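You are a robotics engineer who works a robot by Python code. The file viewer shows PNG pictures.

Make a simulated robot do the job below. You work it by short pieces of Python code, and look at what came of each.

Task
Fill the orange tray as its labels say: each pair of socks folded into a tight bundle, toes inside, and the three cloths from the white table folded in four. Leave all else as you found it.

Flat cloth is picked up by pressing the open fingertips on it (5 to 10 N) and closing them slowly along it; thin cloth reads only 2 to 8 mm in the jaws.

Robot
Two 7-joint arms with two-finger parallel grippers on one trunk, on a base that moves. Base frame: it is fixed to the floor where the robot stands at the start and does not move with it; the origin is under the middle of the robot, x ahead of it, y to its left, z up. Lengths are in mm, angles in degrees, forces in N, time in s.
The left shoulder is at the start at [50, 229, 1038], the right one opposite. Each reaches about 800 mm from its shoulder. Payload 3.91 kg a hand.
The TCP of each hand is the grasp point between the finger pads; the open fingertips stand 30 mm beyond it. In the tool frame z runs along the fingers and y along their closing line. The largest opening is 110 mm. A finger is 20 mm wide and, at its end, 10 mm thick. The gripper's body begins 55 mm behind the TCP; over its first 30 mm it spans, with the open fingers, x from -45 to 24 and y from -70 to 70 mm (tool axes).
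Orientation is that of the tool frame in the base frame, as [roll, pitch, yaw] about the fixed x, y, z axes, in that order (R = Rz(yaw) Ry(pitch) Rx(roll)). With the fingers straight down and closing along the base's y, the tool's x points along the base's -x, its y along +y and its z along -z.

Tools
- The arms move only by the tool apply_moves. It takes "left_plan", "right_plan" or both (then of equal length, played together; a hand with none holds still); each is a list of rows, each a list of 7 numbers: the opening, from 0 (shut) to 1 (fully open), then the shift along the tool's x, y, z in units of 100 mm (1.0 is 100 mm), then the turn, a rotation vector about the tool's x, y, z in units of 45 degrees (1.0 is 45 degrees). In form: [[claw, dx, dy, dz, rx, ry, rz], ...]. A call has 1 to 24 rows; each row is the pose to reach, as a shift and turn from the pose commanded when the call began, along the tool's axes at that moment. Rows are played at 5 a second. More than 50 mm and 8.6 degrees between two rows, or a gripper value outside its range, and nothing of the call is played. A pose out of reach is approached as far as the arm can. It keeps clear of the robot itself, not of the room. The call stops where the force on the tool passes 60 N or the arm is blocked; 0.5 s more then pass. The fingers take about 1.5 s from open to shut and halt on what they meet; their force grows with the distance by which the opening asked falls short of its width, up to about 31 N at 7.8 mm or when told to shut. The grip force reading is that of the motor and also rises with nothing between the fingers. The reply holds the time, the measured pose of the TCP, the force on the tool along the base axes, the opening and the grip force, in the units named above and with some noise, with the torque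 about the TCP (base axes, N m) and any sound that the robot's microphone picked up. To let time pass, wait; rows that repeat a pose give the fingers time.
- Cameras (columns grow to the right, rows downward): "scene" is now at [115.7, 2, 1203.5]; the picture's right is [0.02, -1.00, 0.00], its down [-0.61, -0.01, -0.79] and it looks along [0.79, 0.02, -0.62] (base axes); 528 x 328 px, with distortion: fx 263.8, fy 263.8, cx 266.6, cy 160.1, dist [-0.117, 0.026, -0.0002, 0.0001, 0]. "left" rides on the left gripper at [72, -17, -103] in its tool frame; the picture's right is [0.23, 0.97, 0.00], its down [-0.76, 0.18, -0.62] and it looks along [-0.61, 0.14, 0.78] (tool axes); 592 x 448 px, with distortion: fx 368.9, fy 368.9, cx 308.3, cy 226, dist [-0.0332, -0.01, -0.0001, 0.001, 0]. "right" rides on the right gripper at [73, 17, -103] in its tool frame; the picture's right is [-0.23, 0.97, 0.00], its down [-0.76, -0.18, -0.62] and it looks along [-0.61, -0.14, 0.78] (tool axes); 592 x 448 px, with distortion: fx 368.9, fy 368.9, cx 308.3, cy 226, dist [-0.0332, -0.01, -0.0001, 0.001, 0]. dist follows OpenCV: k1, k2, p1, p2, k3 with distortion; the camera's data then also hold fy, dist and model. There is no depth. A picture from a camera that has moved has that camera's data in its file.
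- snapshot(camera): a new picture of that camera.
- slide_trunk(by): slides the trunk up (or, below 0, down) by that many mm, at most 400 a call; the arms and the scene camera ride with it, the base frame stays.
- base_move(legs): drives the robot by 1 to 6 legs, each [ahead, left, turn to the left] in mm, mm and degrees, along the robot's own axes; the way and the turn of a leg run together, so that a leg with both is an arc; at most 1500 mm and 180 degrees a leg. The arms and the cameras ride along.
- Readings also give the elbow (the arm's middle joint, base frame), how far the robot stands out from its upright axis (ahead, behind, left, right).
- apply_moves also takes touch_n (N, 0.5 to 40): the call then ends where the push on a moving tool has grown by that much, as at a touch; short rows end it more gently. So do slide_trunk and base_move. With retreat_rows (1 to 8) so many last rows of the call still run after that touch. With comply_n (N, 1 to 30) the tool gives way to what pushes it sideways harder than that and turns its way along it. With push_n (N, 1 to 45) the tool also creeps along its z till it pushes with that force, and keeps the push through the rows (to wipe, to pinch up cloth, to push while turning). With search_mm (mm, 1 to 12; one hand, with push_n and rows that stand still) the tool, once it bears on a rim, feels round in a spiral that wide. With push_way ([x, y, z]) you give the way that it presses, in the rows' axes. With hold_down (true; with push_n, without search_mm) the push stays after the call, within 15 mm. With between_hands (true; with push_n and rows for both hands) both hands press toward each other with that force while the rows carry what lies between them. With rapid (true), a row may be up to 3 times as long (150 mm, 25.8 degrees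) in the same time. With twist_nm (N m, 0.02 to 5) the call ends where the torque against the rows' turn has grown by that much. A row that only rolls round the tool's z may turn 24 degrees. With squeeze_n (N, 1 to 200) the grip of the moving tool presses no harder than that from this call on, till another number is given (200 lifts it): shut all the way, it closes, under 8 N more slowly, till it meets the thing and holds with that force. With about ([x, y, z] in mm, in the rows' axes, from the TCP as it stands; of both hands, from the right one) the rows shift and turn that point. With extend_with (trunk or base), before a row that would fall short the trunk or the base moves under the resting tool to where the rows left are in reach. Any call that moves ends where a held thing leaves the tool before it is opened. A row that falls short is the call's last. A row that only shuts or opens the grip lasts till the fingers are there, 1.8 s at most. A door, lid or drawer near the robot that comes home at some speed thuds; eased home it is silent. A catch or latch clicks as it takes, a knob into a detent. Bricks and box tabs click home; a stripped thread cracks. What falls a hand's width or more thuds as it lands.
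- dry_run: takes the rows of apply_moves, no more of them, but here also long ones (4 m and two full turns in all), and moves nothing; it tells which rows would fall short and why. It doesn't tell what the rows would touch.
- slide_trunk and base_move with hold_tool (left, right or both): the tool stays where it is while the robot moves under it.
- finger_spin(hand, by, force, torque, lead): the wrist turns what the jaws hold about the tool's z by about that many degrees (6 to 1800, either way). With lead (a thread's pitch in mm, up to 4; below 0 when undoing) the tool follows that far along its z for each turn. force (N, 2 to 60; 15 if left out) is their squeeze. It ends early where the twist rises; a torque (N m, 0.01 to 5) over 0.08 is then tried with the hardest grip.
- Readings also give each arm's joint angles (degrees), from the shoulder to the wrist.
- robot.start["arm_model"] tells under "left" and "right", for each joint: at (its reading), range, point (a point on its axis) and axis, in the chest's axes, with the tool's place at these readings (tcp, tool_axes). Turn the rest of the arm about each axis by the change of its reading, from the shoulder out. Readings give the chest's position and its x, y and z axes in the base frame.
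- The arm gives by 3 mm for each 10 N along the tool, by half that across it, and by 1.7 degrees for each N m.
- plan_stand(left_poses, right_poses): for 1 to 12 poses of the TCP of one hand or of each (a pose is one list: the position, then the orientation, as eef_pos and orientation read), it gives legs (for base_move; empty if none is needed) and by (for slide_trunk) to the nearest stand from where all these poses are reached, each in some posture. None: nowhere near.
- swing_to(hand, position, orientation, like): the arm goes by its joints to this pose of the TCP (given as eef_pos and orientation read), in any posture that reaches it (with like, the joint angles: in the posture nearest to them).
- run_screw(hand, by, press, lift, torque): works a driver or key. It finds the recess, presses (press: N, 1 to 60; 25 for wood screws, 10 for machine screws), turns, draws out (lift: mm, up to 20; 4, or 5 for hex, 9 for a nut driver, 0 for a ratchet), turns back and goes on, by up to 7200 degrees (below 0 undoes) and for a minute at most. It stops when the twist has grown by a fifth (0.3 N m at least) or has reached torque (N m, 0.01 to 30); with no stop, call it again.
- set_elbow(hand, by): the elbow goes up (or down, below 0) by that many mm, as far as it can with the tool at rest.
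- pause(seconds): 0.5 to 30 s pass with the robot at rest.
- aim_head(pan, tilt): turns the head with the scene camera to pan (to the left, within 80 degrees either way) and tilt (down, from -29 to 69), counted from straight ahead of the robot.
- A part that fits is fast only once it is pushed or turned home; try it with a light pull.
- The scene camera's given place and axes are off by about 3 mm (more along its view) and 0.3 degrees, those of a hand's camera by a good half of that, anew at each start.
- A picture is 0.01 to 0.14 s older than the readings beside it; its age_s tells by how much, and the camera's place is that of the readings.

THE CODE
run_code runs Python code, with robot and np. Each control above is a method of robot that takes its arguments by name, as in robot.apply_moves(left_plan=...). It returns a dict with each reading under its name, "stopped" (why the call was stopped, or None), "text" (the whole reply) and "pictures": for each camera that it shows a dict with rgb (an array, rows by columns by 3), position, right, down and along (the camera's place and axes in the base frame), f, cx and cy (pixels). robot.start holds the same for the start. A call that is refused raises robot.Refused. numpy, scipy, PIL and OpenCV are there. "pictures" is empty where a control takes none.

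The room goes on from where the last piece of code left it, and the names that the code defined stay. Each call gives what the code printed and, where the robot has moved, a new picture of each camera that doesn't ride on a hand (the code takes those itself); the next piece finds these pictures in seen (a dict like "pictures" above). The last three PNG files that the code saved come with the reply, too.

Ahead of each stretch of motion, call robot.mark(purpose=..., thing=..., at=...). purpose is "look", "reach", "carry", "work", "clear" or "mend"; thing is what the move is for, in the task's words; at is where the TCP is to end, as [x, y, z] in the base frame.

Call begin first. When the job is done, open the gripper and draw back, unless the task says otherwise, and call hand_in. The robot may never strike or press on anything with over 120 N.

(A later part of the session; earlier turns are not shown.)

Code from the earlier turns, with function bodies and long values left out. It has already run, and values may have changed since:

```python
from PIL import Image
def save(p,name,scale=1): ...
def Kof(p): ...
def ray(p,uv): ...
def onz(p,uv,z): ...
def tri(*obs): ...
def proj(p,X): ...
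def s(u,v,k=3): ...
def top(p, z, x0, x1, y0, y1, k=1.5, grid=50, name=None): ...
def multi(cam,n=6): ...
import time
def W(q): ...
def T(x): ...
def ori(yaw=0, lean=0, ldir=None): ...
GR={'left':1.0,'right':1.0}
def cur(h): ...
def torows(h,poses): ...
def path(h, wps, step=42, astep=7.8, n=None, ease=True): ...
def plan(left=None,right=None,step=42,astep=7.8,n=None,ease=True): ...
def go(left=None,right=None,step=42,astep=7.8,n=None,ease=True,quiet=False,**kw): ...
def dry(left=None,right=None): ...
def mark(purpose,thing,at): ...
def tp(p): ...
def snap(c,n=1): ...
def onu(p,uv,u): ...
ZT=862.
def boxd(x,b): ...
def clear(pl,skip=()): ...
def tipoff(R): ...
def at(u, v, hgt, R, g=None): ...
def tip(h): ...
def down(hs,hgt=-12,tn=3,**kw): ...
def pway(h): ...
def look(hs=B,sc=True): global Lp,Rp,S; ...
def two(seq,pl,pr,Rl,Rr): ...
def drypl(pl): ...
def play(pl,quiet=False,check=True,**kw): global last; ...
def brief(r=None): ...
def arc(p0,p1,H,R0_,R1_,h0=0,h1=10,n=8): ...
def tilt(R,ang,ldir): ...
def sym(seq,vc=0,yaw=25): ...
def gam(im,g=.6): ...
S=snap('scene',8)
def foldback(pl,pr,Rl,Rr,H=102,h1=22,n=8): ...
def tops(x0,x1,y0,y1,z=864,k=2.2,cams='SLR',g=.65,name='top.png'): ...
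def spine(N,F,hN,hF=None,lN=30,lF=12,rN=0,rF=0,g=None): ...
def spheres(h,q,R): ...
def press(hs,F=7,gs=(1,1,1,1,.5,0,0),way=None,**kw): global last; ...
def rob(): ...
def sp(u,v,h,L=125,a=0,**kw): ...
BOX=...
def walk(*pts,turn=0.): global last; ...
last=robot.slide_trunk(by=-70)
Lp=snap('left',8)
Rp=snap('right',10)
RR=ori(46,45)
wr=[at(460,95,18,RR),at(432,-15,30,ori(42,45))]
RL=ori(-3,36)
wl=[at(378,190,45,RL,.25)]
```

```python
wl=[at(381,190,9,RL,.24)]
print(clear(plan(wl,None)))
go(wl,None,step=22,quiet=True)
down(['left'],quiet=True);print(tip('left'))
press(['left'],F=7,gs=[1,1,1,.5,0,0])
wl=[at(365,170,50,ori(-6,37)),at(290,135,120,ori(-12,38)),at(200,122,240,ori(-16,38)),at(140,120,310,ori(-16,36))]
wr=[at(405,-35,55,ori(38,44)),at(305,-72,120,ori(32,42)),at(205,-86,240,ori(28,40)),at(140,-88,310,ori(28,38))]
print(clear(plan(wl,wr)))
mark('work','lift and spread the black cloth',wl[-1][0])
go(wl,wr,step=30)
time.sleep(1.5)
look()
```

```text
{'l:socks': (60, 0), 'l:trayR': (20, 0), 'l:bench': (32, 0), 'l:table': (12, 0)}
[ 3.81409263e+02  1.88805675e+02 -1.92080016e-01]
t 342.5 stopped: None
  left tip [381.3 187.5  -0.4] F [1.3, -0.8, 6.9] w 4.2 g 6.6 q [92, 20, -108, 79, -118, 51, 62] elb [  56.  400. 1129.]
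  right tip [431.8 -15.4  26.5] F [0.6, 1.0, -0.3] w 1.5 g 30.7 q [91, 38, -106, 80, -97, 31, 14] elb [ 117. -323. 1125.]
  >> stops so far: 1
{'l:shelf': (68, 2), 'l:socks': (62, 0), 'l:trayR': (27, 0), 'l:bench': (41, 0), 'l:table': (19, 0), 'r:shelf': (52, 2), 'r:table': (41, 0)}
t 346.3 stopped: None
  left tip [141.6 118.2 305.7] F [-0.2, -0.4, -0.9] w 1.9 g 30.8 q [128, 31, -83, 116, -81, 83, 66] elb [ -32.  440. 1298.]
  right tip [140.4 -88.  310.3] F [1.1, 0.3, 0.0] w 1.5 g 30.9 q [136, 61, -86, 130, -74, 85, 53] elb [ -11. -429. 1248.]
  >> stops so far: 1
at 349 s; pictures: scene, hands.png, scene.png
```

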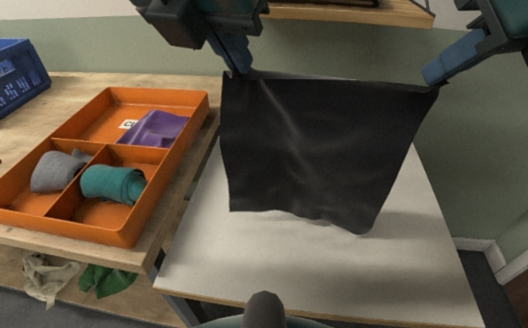

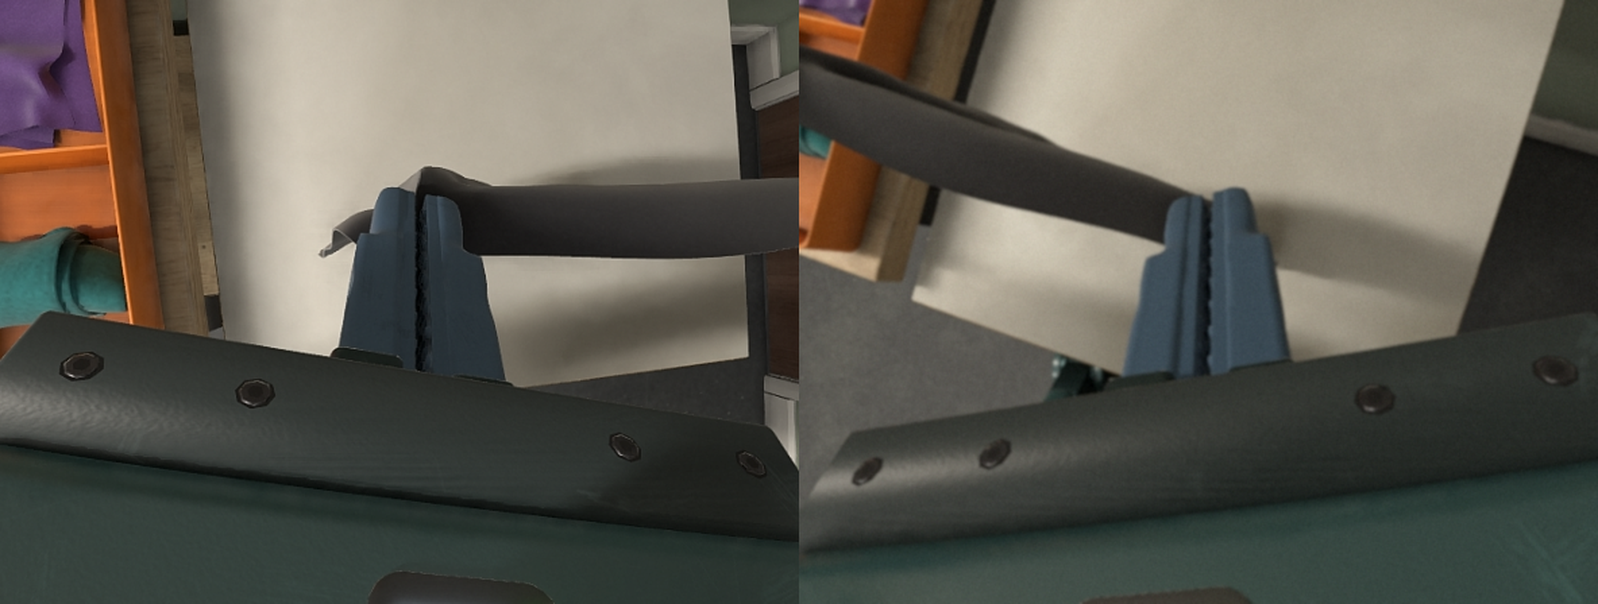

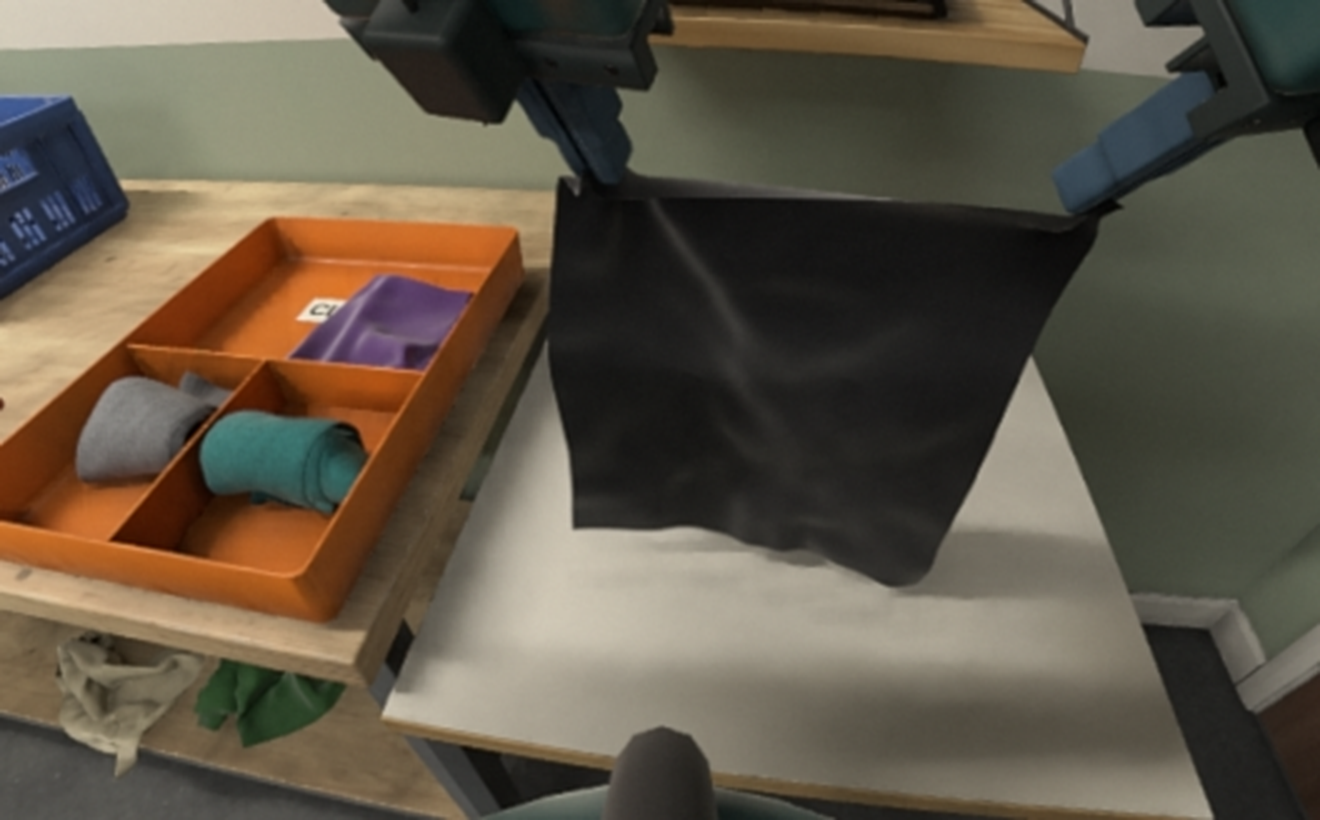

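```python
print(BOX); print(RL.as_euler('xyz',degrees=True),RR.as_euler('xyz',degrees=True))
brief()
look()
```

```text
{'shelf': ([382, -175, 1165], [720, 277, 1260]), 'socks': ([40, 293, 860], [235, 600, 966]), 'trayR': ([40, 293, 860], [480, 298, 962]), 'trayL': ([40, 596, 860], [480, 603, 962]), 'trayB': ([476, 293, 860], [482, 603, 962]), 'bench': ([25, 268, 800], [700, 1500, 901]), 'wall': ([695, -1000, 0], [800, 1500, 2000])}
[180. -36.  -3.] [180. -45.  46.]
t 346.3 stopped: None
  left tip [141.6 118.2 305.7] F [-0.2, -0.4, -0.9] w 1.9 g 30.8 q [128, 31, -83, 116, -81, 83, 66] elb [ -32.  440. 1298.]
  right tip [140.4 -88.  310.3] F [1.1, 0.3, 0.0] w 1.5 g 30.9 q [136, 61, -86, 130, -74, 85, 53] elb [ -11. -429. 1248.]
  >> stops so far: 1
at 349 s; pictures: hands.png, scene.png
```

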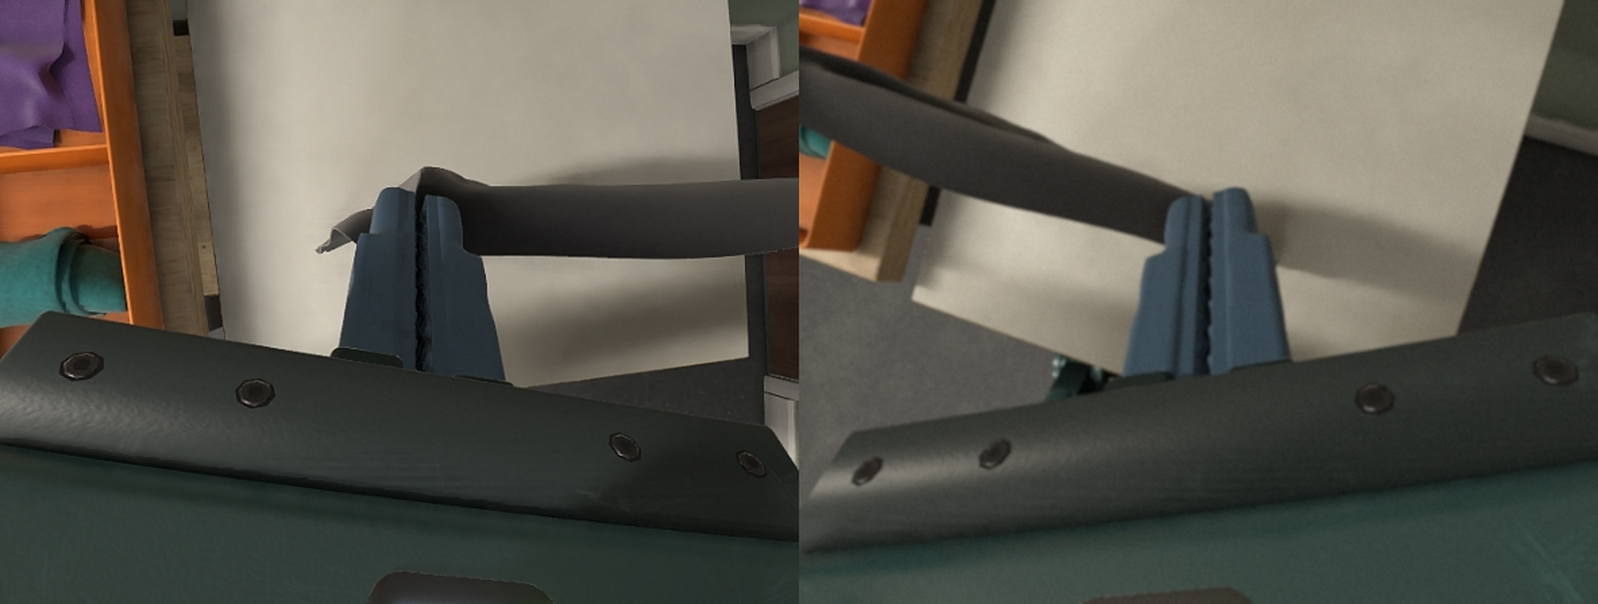

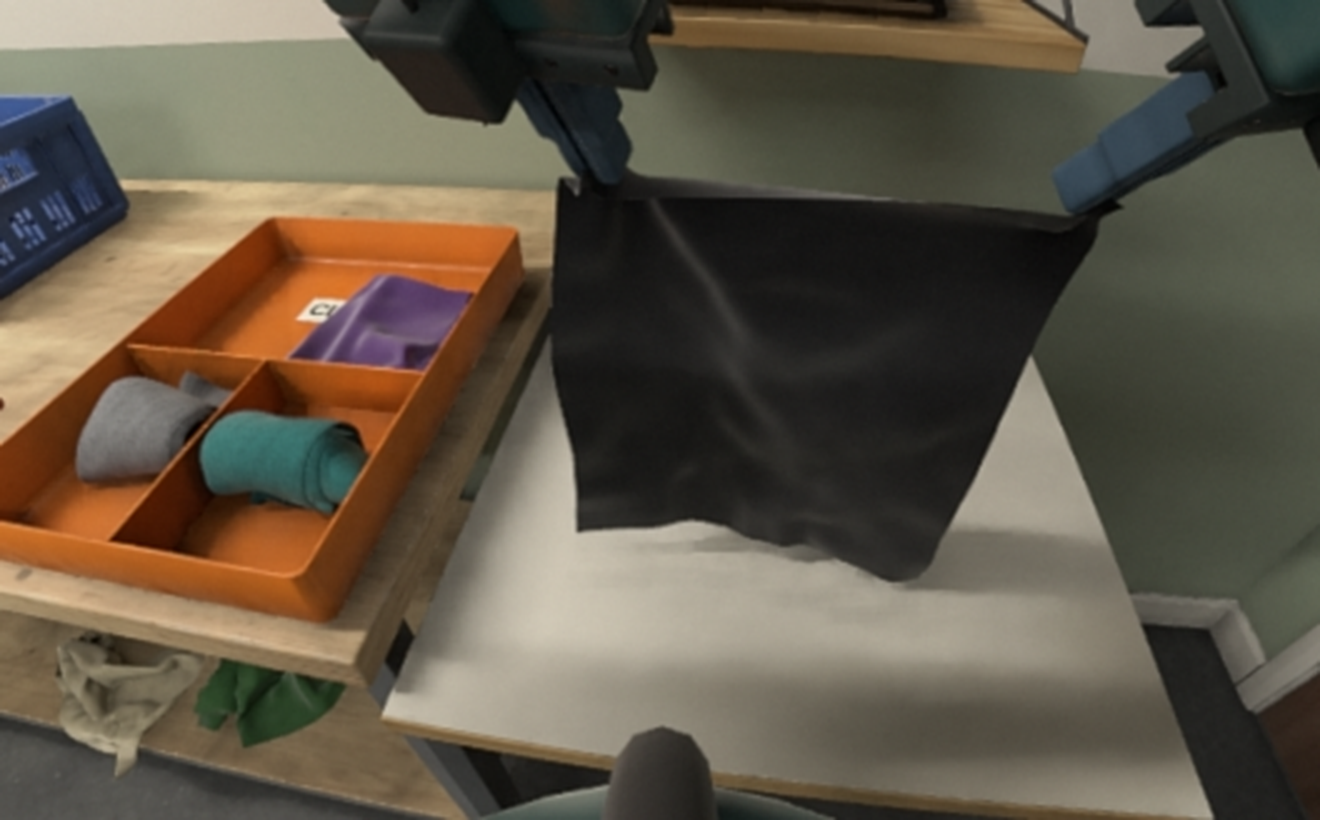

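```python
for nm,px in dict(TL=(560,180),TR=(1120,207),BL=(578,532),BM=(700,520),BM2=(810,547),BR=(905,582),BR2=(930,567)).items():
    print(nm,[ (onu(S,s(*px,k=2.5),u)-[0,0,ZT]).round().tolist() for u in (120,140,160)], onz(S,s(*px,k=2.5),ZT).round())
print(S['position'])
```

```text
TL [[120.0, 131.0, 313.0], [140.0, 138.0, 304.0], [160.0, 144.0, 295.0]] [827. 359. 862.]
TR [[120.0, -90.0, 320.0], [140.0, -102.0, 312.0], [160.0, -113.0, 304.0]] [ 892. -524.  862.]
BL [[120.0, 146.0, 73.0], [140.0, 154.0, 45.0], [160.0, 161.0, 17.0]] [172. 166. 862.]
BM [[120.0, 67.0, 101.0], [140.0, 68.0, 75.0], [160.0, 69.0, 49.0]] [198.  72. 862.]
BM2 [[120.0, -3.0, 86.0], [140.0, -7.0, 59.0], [160.0, -11.0, 32.0]] [184. -16. 862.]
BR [[120.0, -69.0, 59.0], [140.0, -78.0, 30.0], [160.0, -88.0, 1.0]] [160. -88. 862.]
BR2 [[120.0, -79.0, 78.0], [140.0, -90.0, 50.0], [160.0, -100.0, 23.0]] [ 176. -109.  862.]
[-130.86554863   50.62181527 1286.2       ]
at 349 s; pictures: none, as the robot has not moved
```

```python
seq=[(185,276,38),(230,245,40),(290,195,42),(355,135,45),(425,72,45)]
wl=[at(u,118,h,ori(-16,ln)) for u,h,ln in seq]; wr=[at(u,-89,h,ori(28,ln)) for u,h,ln in seq]
pl=plan(wl,wr,step=26)
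print(len(pl['left']),drypl(pl),clear(pl))
```

```text
16 every row is in reach {'l:shelf': (26, 12), 'r:shelf': (22, 12)}
at 349 s; pictures: scene
```

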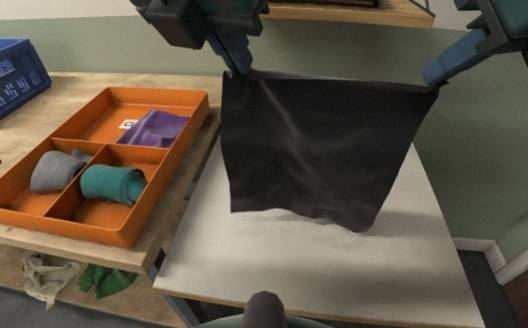

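```python
seq=[(185,276,38),(230,240,40),(290,185,43),(355,124,45),(425,70,45)]
wl=[at(u,118,h,ori(-16,ln)) for u,h,ln in seq]; wr=[at(u,-89,h,ori(28,ln)) for u,h,ln in seq]
pl=plan(wl,wr,step=26); print(clear(pl))
mark('work','black cloth',(wl[-1][0]+wr[-1][0])/2)
play(pl)
look()
q=dict(S);q['rgb']=gam(S['rgb'],.6)
top(q,863,100,480,-200,220,k=2.4,grid=20,name='top.png');
```

```text
{'l:shelf': (32, 12), 'r:shelf': (28, 12)}
t 352.5 stopped: None
  left tip [425.7 116.5  70.1] F [-0.1, -0.5, -0.6] w 1.9 g 31.2 q [94, 14, -103, 71, -115, 44, 48] elb [  69.  365. 1144.]
  right tip [425.6 -90.   68.7] F [1.0, 0.3, 0.0] w 1.5 g 30.3 q [97, 48, -106, 91, -110, 39, 35] elb [  87. -371. 1148.]
  >> stops so far: 1
at 353 s; pictures: scene, hands.png, scene.png, top.png
```

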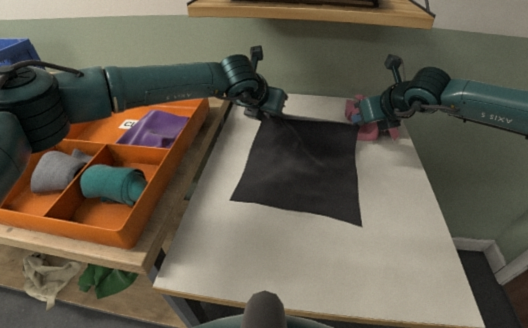

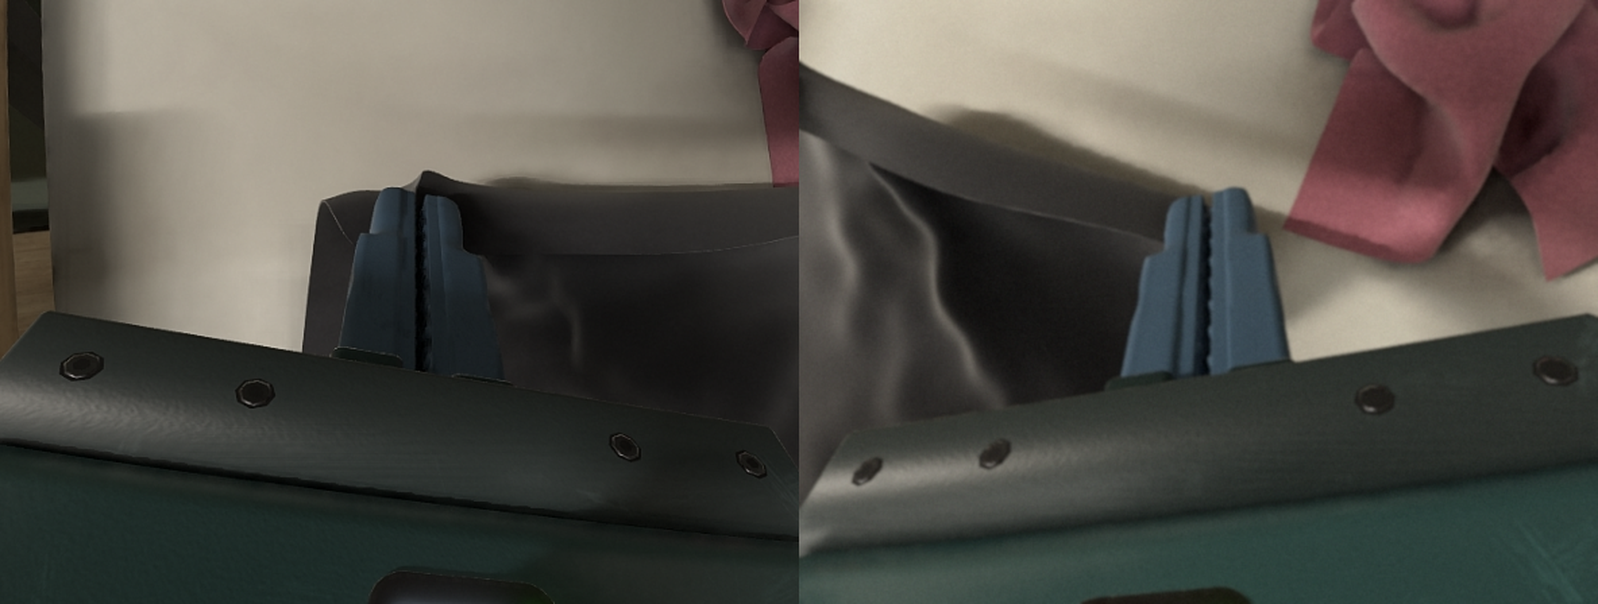

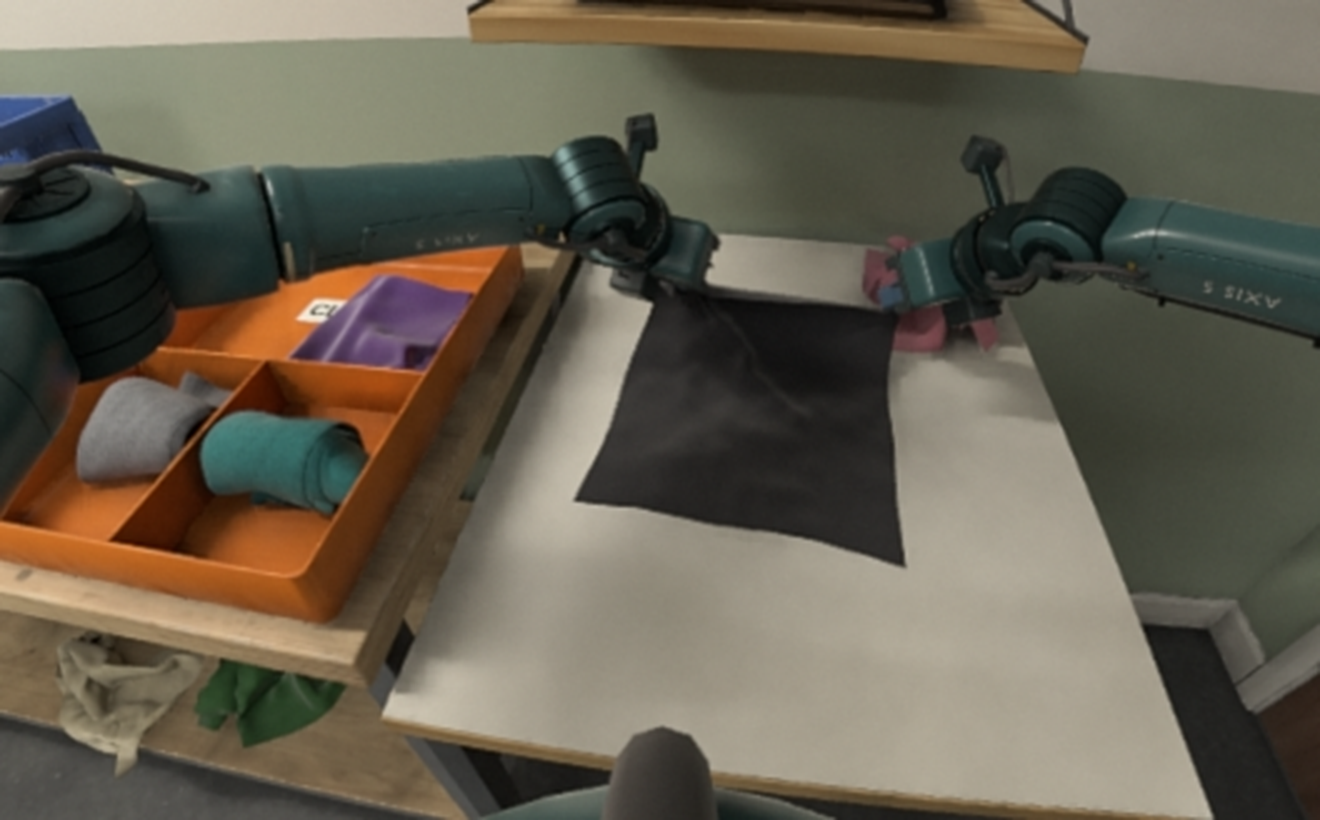

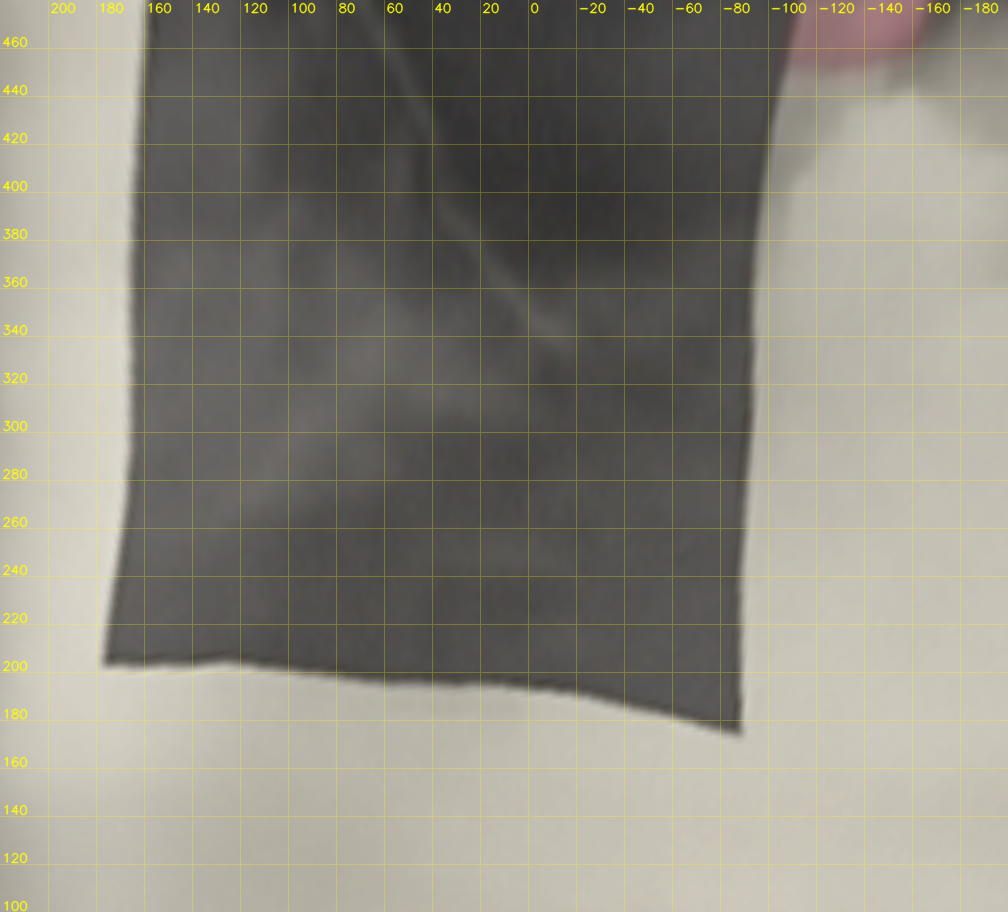

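```python
RL=ori(-20,36); RR=ori(24,38)
wl,wr=foldback((230,143),(214,-63),RL,RR,H=100,h1=20)
pl=plan(wl,wr,step=30); print(len(pl['left']),clear(pl))
mark('work','black cloth',(wl[-1][0]+wr[-1][0])/2)
play(pl)
look(sc=False)
tops(140,400,-140,220,z=864,k=2.2,cams='S',g=.5)
```

```text
10 {'l:shelf': (38, 1), 'l:socks': (53, 9), 'l:trayR': (54, 9), 'l:bench': (59, 9), 'l:table': (23, 9), 'r:shelf': (38, 1), 'r:table': (23, 9)}
t 355.7 stopped: None
  left tip [229.9 142.9  20.1] F [-0.1, 0.0, -0.5] w 1.9 g 30.6 q [95, 33, -108, 116, -127, 57, 69] elb [  19.  459. 1146.]
  right tip [214.5 -62.5  21.2] F [1.1, 0.0, -0.1] w 1.5 g 31.2 q [95, 56, -111, 134, -138, 62, 77] elb [  59. -404. 1136.]
  >> stops so far: 1
at 356 s; pictures: scene, hands.png, top.png
```

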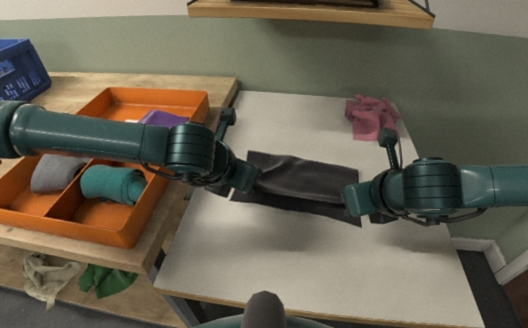

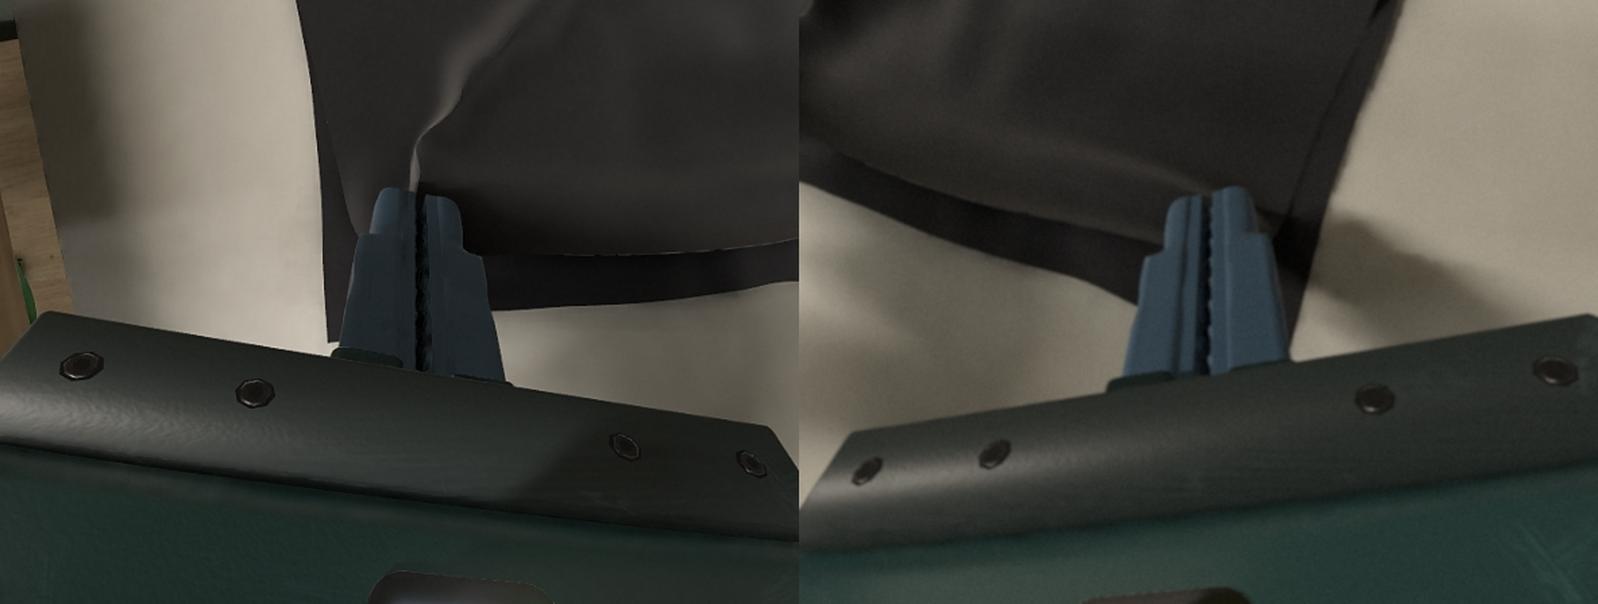

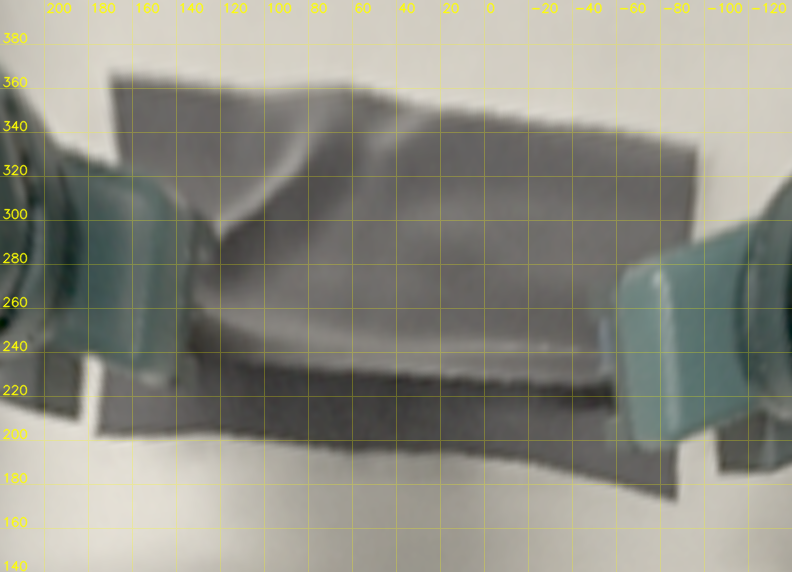

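```python
ims=[]
for z in (864,882):
    row=[]
    for p in (S,Lp,Rp):
        q=dict(p);q['rgb']=gam(p['rgb'],.5); row.append(top(q,z,160,300,-110,200,k=2.4,grid=20))
    ims.append(np.vstack(row))
Image.fromarray(np.hstack(ims)).save('top.png')
```

```text
at 356 s; pictures: top.png
```

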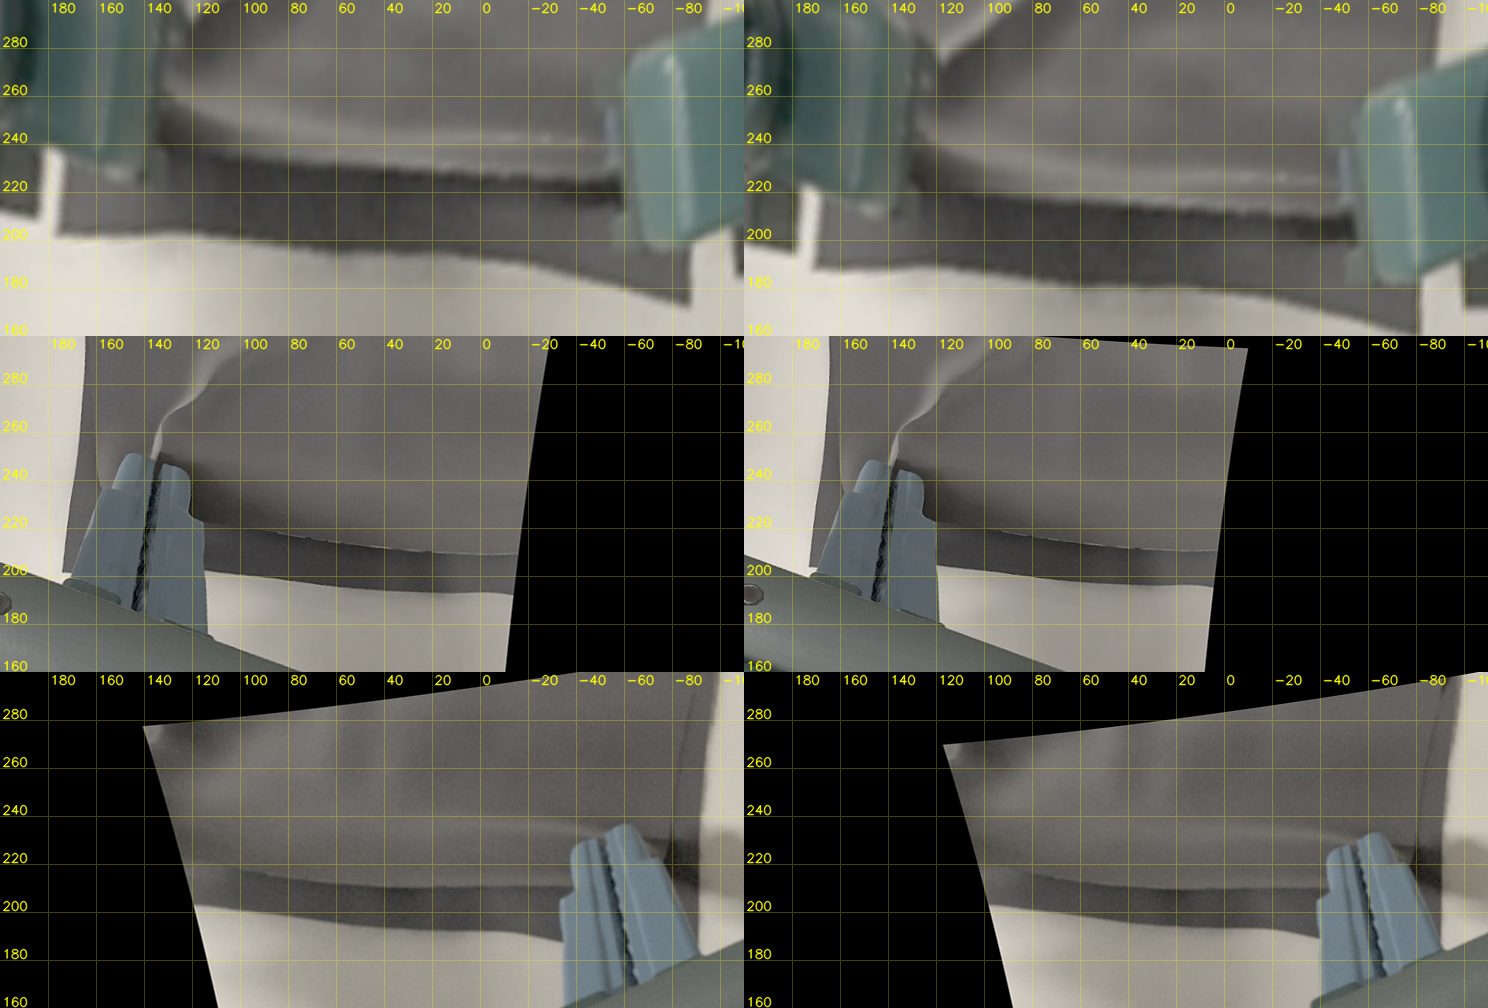

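```python
RL=ori(-22,36); RR=ori(22,38)
wl=[at(229,144,4,RL)]; wr=[at(201,-62,4,RR)]
mark('work','black cloth',(wl[-1][0]+wr[-1][0])/2)
go(wl,wr,n=3,quiet=True)
mark('clear','black cloth',(wl[-1][0]+wr[-1][0])/2+[0,0,60])
go([(None,None,.27)],[(None,None,.27)],quiet=True)
go([at(229,146,30,RL),at(232,160,70,RL)],[at(201,-64,30,RR),at(198,-80,70,RR)],step=25)
look(sc=False)
tops(150,390,-120,210,z=864,k=2.0,cams='SLR',g=.5)
```

```text
t 358.8 stopped: None
  left tip [231.8 159.   70.3] F [-0.2, 0.0, -0.6] w 29.6 g 0.1 q [102, 37, -106, 118, -117, 57, 61] elb [1.000e+00 4.750e+02 1.177e+03]
  right tip [198.  -80.7  69.8] F [1.0, 0.2, 0.0] w 29.6 g 0.1 q [101, 62, -106, 140, -128, 68, 74] elb [  36. -423. 1154.]
  >> stops so far: 1
at 359 s; pictures: scene, hands.png, top.png
```

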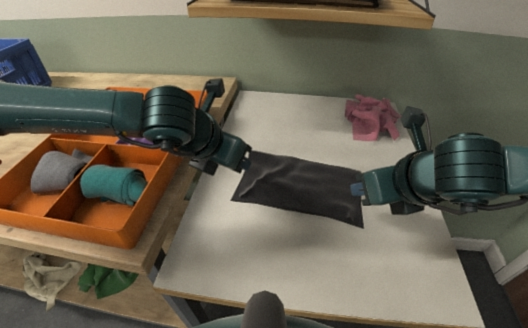

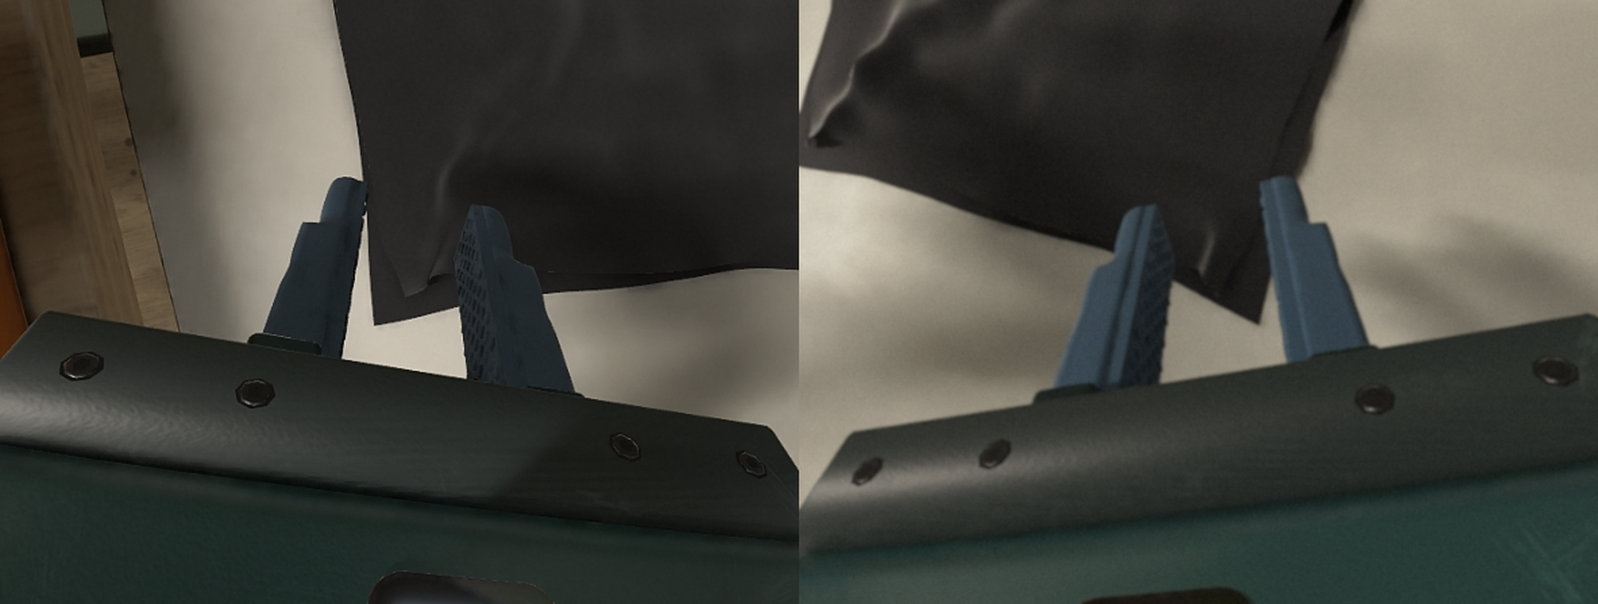

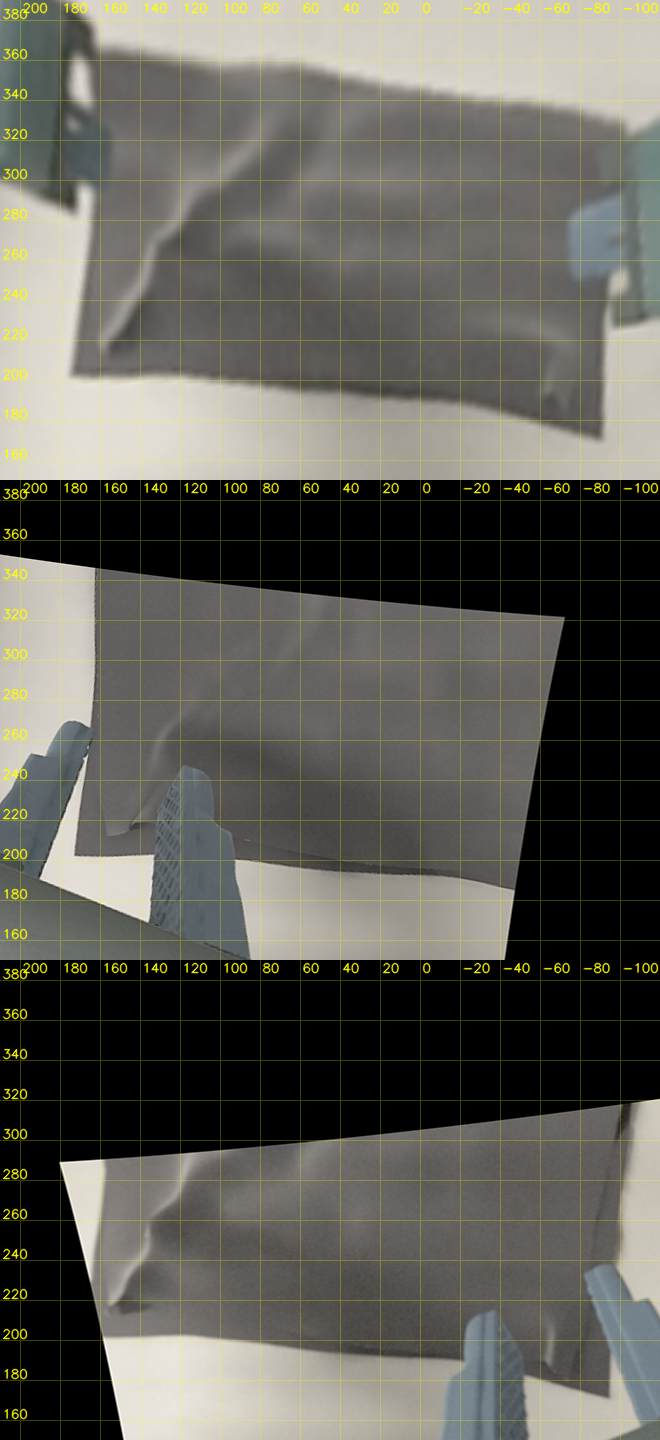

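```python
N=np.array([199,40.5]); F=np.array([316,33.])
print(last['text'])
L1,R1=spine(N,F,28,28,lN=26,lF=15,g=.28)
wl=[at(280,110,75,ori(-12,24),.28),at(316,45,55,ori(-4,15),.28),L1]
wr=[at(185,-70,85,ori(75,30,40),.28),at(180,-35,85,ori(130,26,25),.28),at(190,25,55,ori(172,26,0),.28),R1]
pl=plan(wl,wr); print(len(pl['left']),drypl(pl),clear(pl))
```

```text
clock: 358.8
left_eef_pos: [821.2, 28.7, 961.3]
left_orientation: [-180.0, -36.0, -7.4]
left_force: [-0.2, 0.0, -0.6]
left_wrist_torque: [-0.01, -0.06, 0.02]
left_width: 29.6
left_grip_force: 0.1
left_joint angles: [102.3, 37.3, -106.2, 117.8, -117.2, 56.6, 61.4]
left_elbow: [529.0, 274.8, 1177.0]
right_eef_pos: [850.2, -220.3, 960.4]
right_orientation: [179.7, -37.9, 37.0]
right_force: [1.0, 0.2, 0.0]
right_wrist_torque: [-0.07, 0.11, 0.04]
right_width: 29.6
right_grip_force: 0.1
right_joint angles: [101.4, 61.6, -106.5, 140.0, -128.1, 67.6, 73.6]
right_elbow: [789.9, -585.1, 1154.1]
left joints allow a turn about the tool's z of: [260.0, -170.0]
right joints allow a turn about the tool's z of: [100.0, -260.0]
trunk travel left (down, up): [-347.0, 156.0]
robot x, y, heading: [401.3, -211.0, 22.7]
stands out: [510.0, 300.0, 470.0, 560.0]
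chest position: [404.5, -212.7, 1127.2]
chest axes: [[0.9223, 0.3864, -0.0001], [-0.3864, 0.9223, 0.0001], [0.0001, 0.0, 1.0]]
head pan, tilt: [0.1, 42.0]
stops so far: 1
22 every row is in reach {'l:socks': (58, 0), 'l:trayR': (61, 0), 'l:table': (31, 21), 'r:table': (31, 21), 'hands': (33, 15)}
at 359 s; pictures: scene
```

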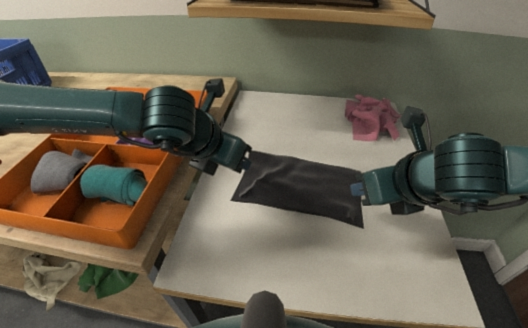

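```python
mark('reach','black cloth',R1[0])
play(pl)
look(sc=False)
tops(160,380,-60,140,z=864,k=2.6,cams='LR',g=.5)
```

```text
t 363.7 stopped: None
  left tip [316.   33.5  27.4] F [-0.3, -0.1, -0.6] w 29.6 g 0.0 q [95, -4, -103, 62, -91, 72, 55] elb [  84.  272. 1149.]
  right tip [199.9  41.3  28.2] F [0.8, 0.2, 0.0] w 29.6 g 0.0 q [112, 17, -119, 116, -106, 70, -67] elb [ 131. -220. 1228.]
  >> stops so far: 1
at 364 s; pictures: scene, hands.png, top.png
```

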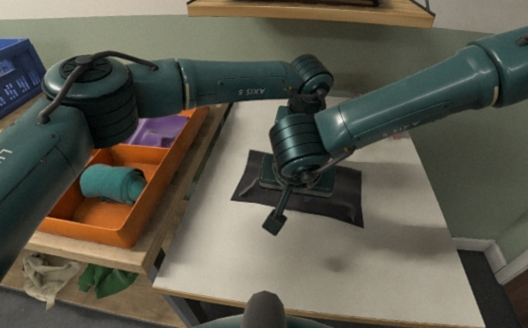

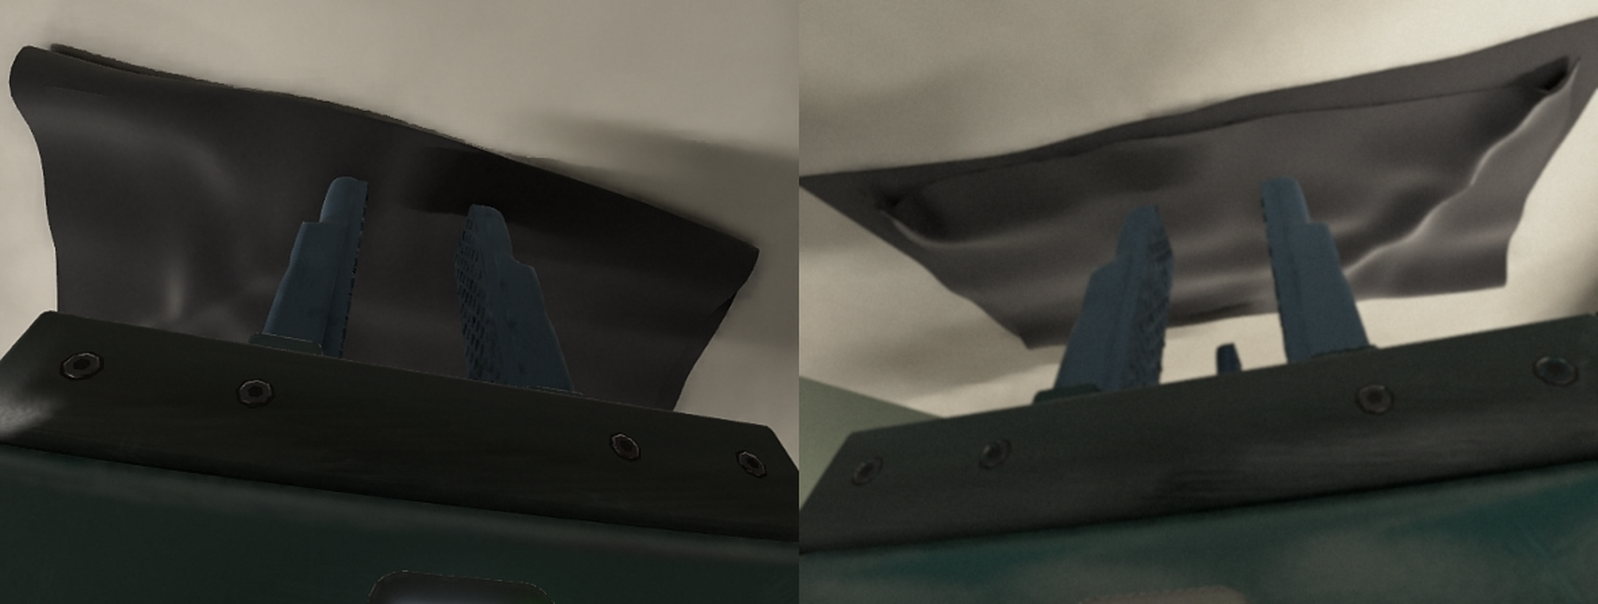

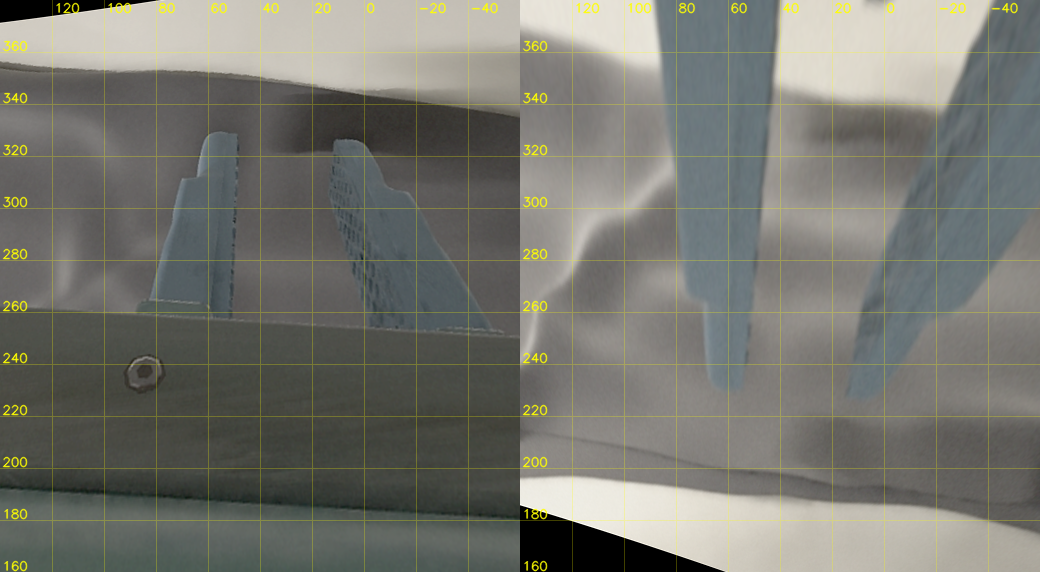

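```python
L1,R1=spine([196,41],[319,33],10,10,lN=26,lF=15,g=.28)
mark('reach','black cloth',L1[0])
go([L1],[R1],n=2,quiet=True)
down(['left'],quiet=True); print(tip('left'))
d=cur('left')[1].inv().apply([8,-.5,0])/100
g=GR['left']
rows=[[g,0,0,0,0,0,0],[g,0,0,0,0,0,0]]+[[g,*(d*f).tolist(),0,0,0] for f in (.33,.66,1)]+[[g*x,*d.tolist(),0,0,0] for x in (1,.5,0,0)]
mark('work','black cloth',cur('left')[0]+[8,0,0])
last=robot.apply_moves(left_plan=rows,push_n=7,push_way=pway('left')); GR['left']=0; brief()
look(sc=False)
tops(160,380,-60,140,z=864,k=2.6,cams='LR',g=.5)
```

```text
[319.3635035   32.77397673  -0.748215  ]
t 373.1 stopped: None
  left tip [327.9  31.9  -1. ] F [-0.3, -0.7, 6.6] w 6.1 g 2.6 q [92, -6, -104, 56, -92, 69, 52] elb [  85.  259. 1129.]
  right tip [195.2  41.1  10.4] F [0.7, 0.0, 0.2] w 29.6 g 0.1 q [110, 17, -120, 116, -109, 70, -64] elb [ 134. -216. 1218.]
  >> stops so far: 1
at 373 s; pictures: scene, hands.png, top.png
```

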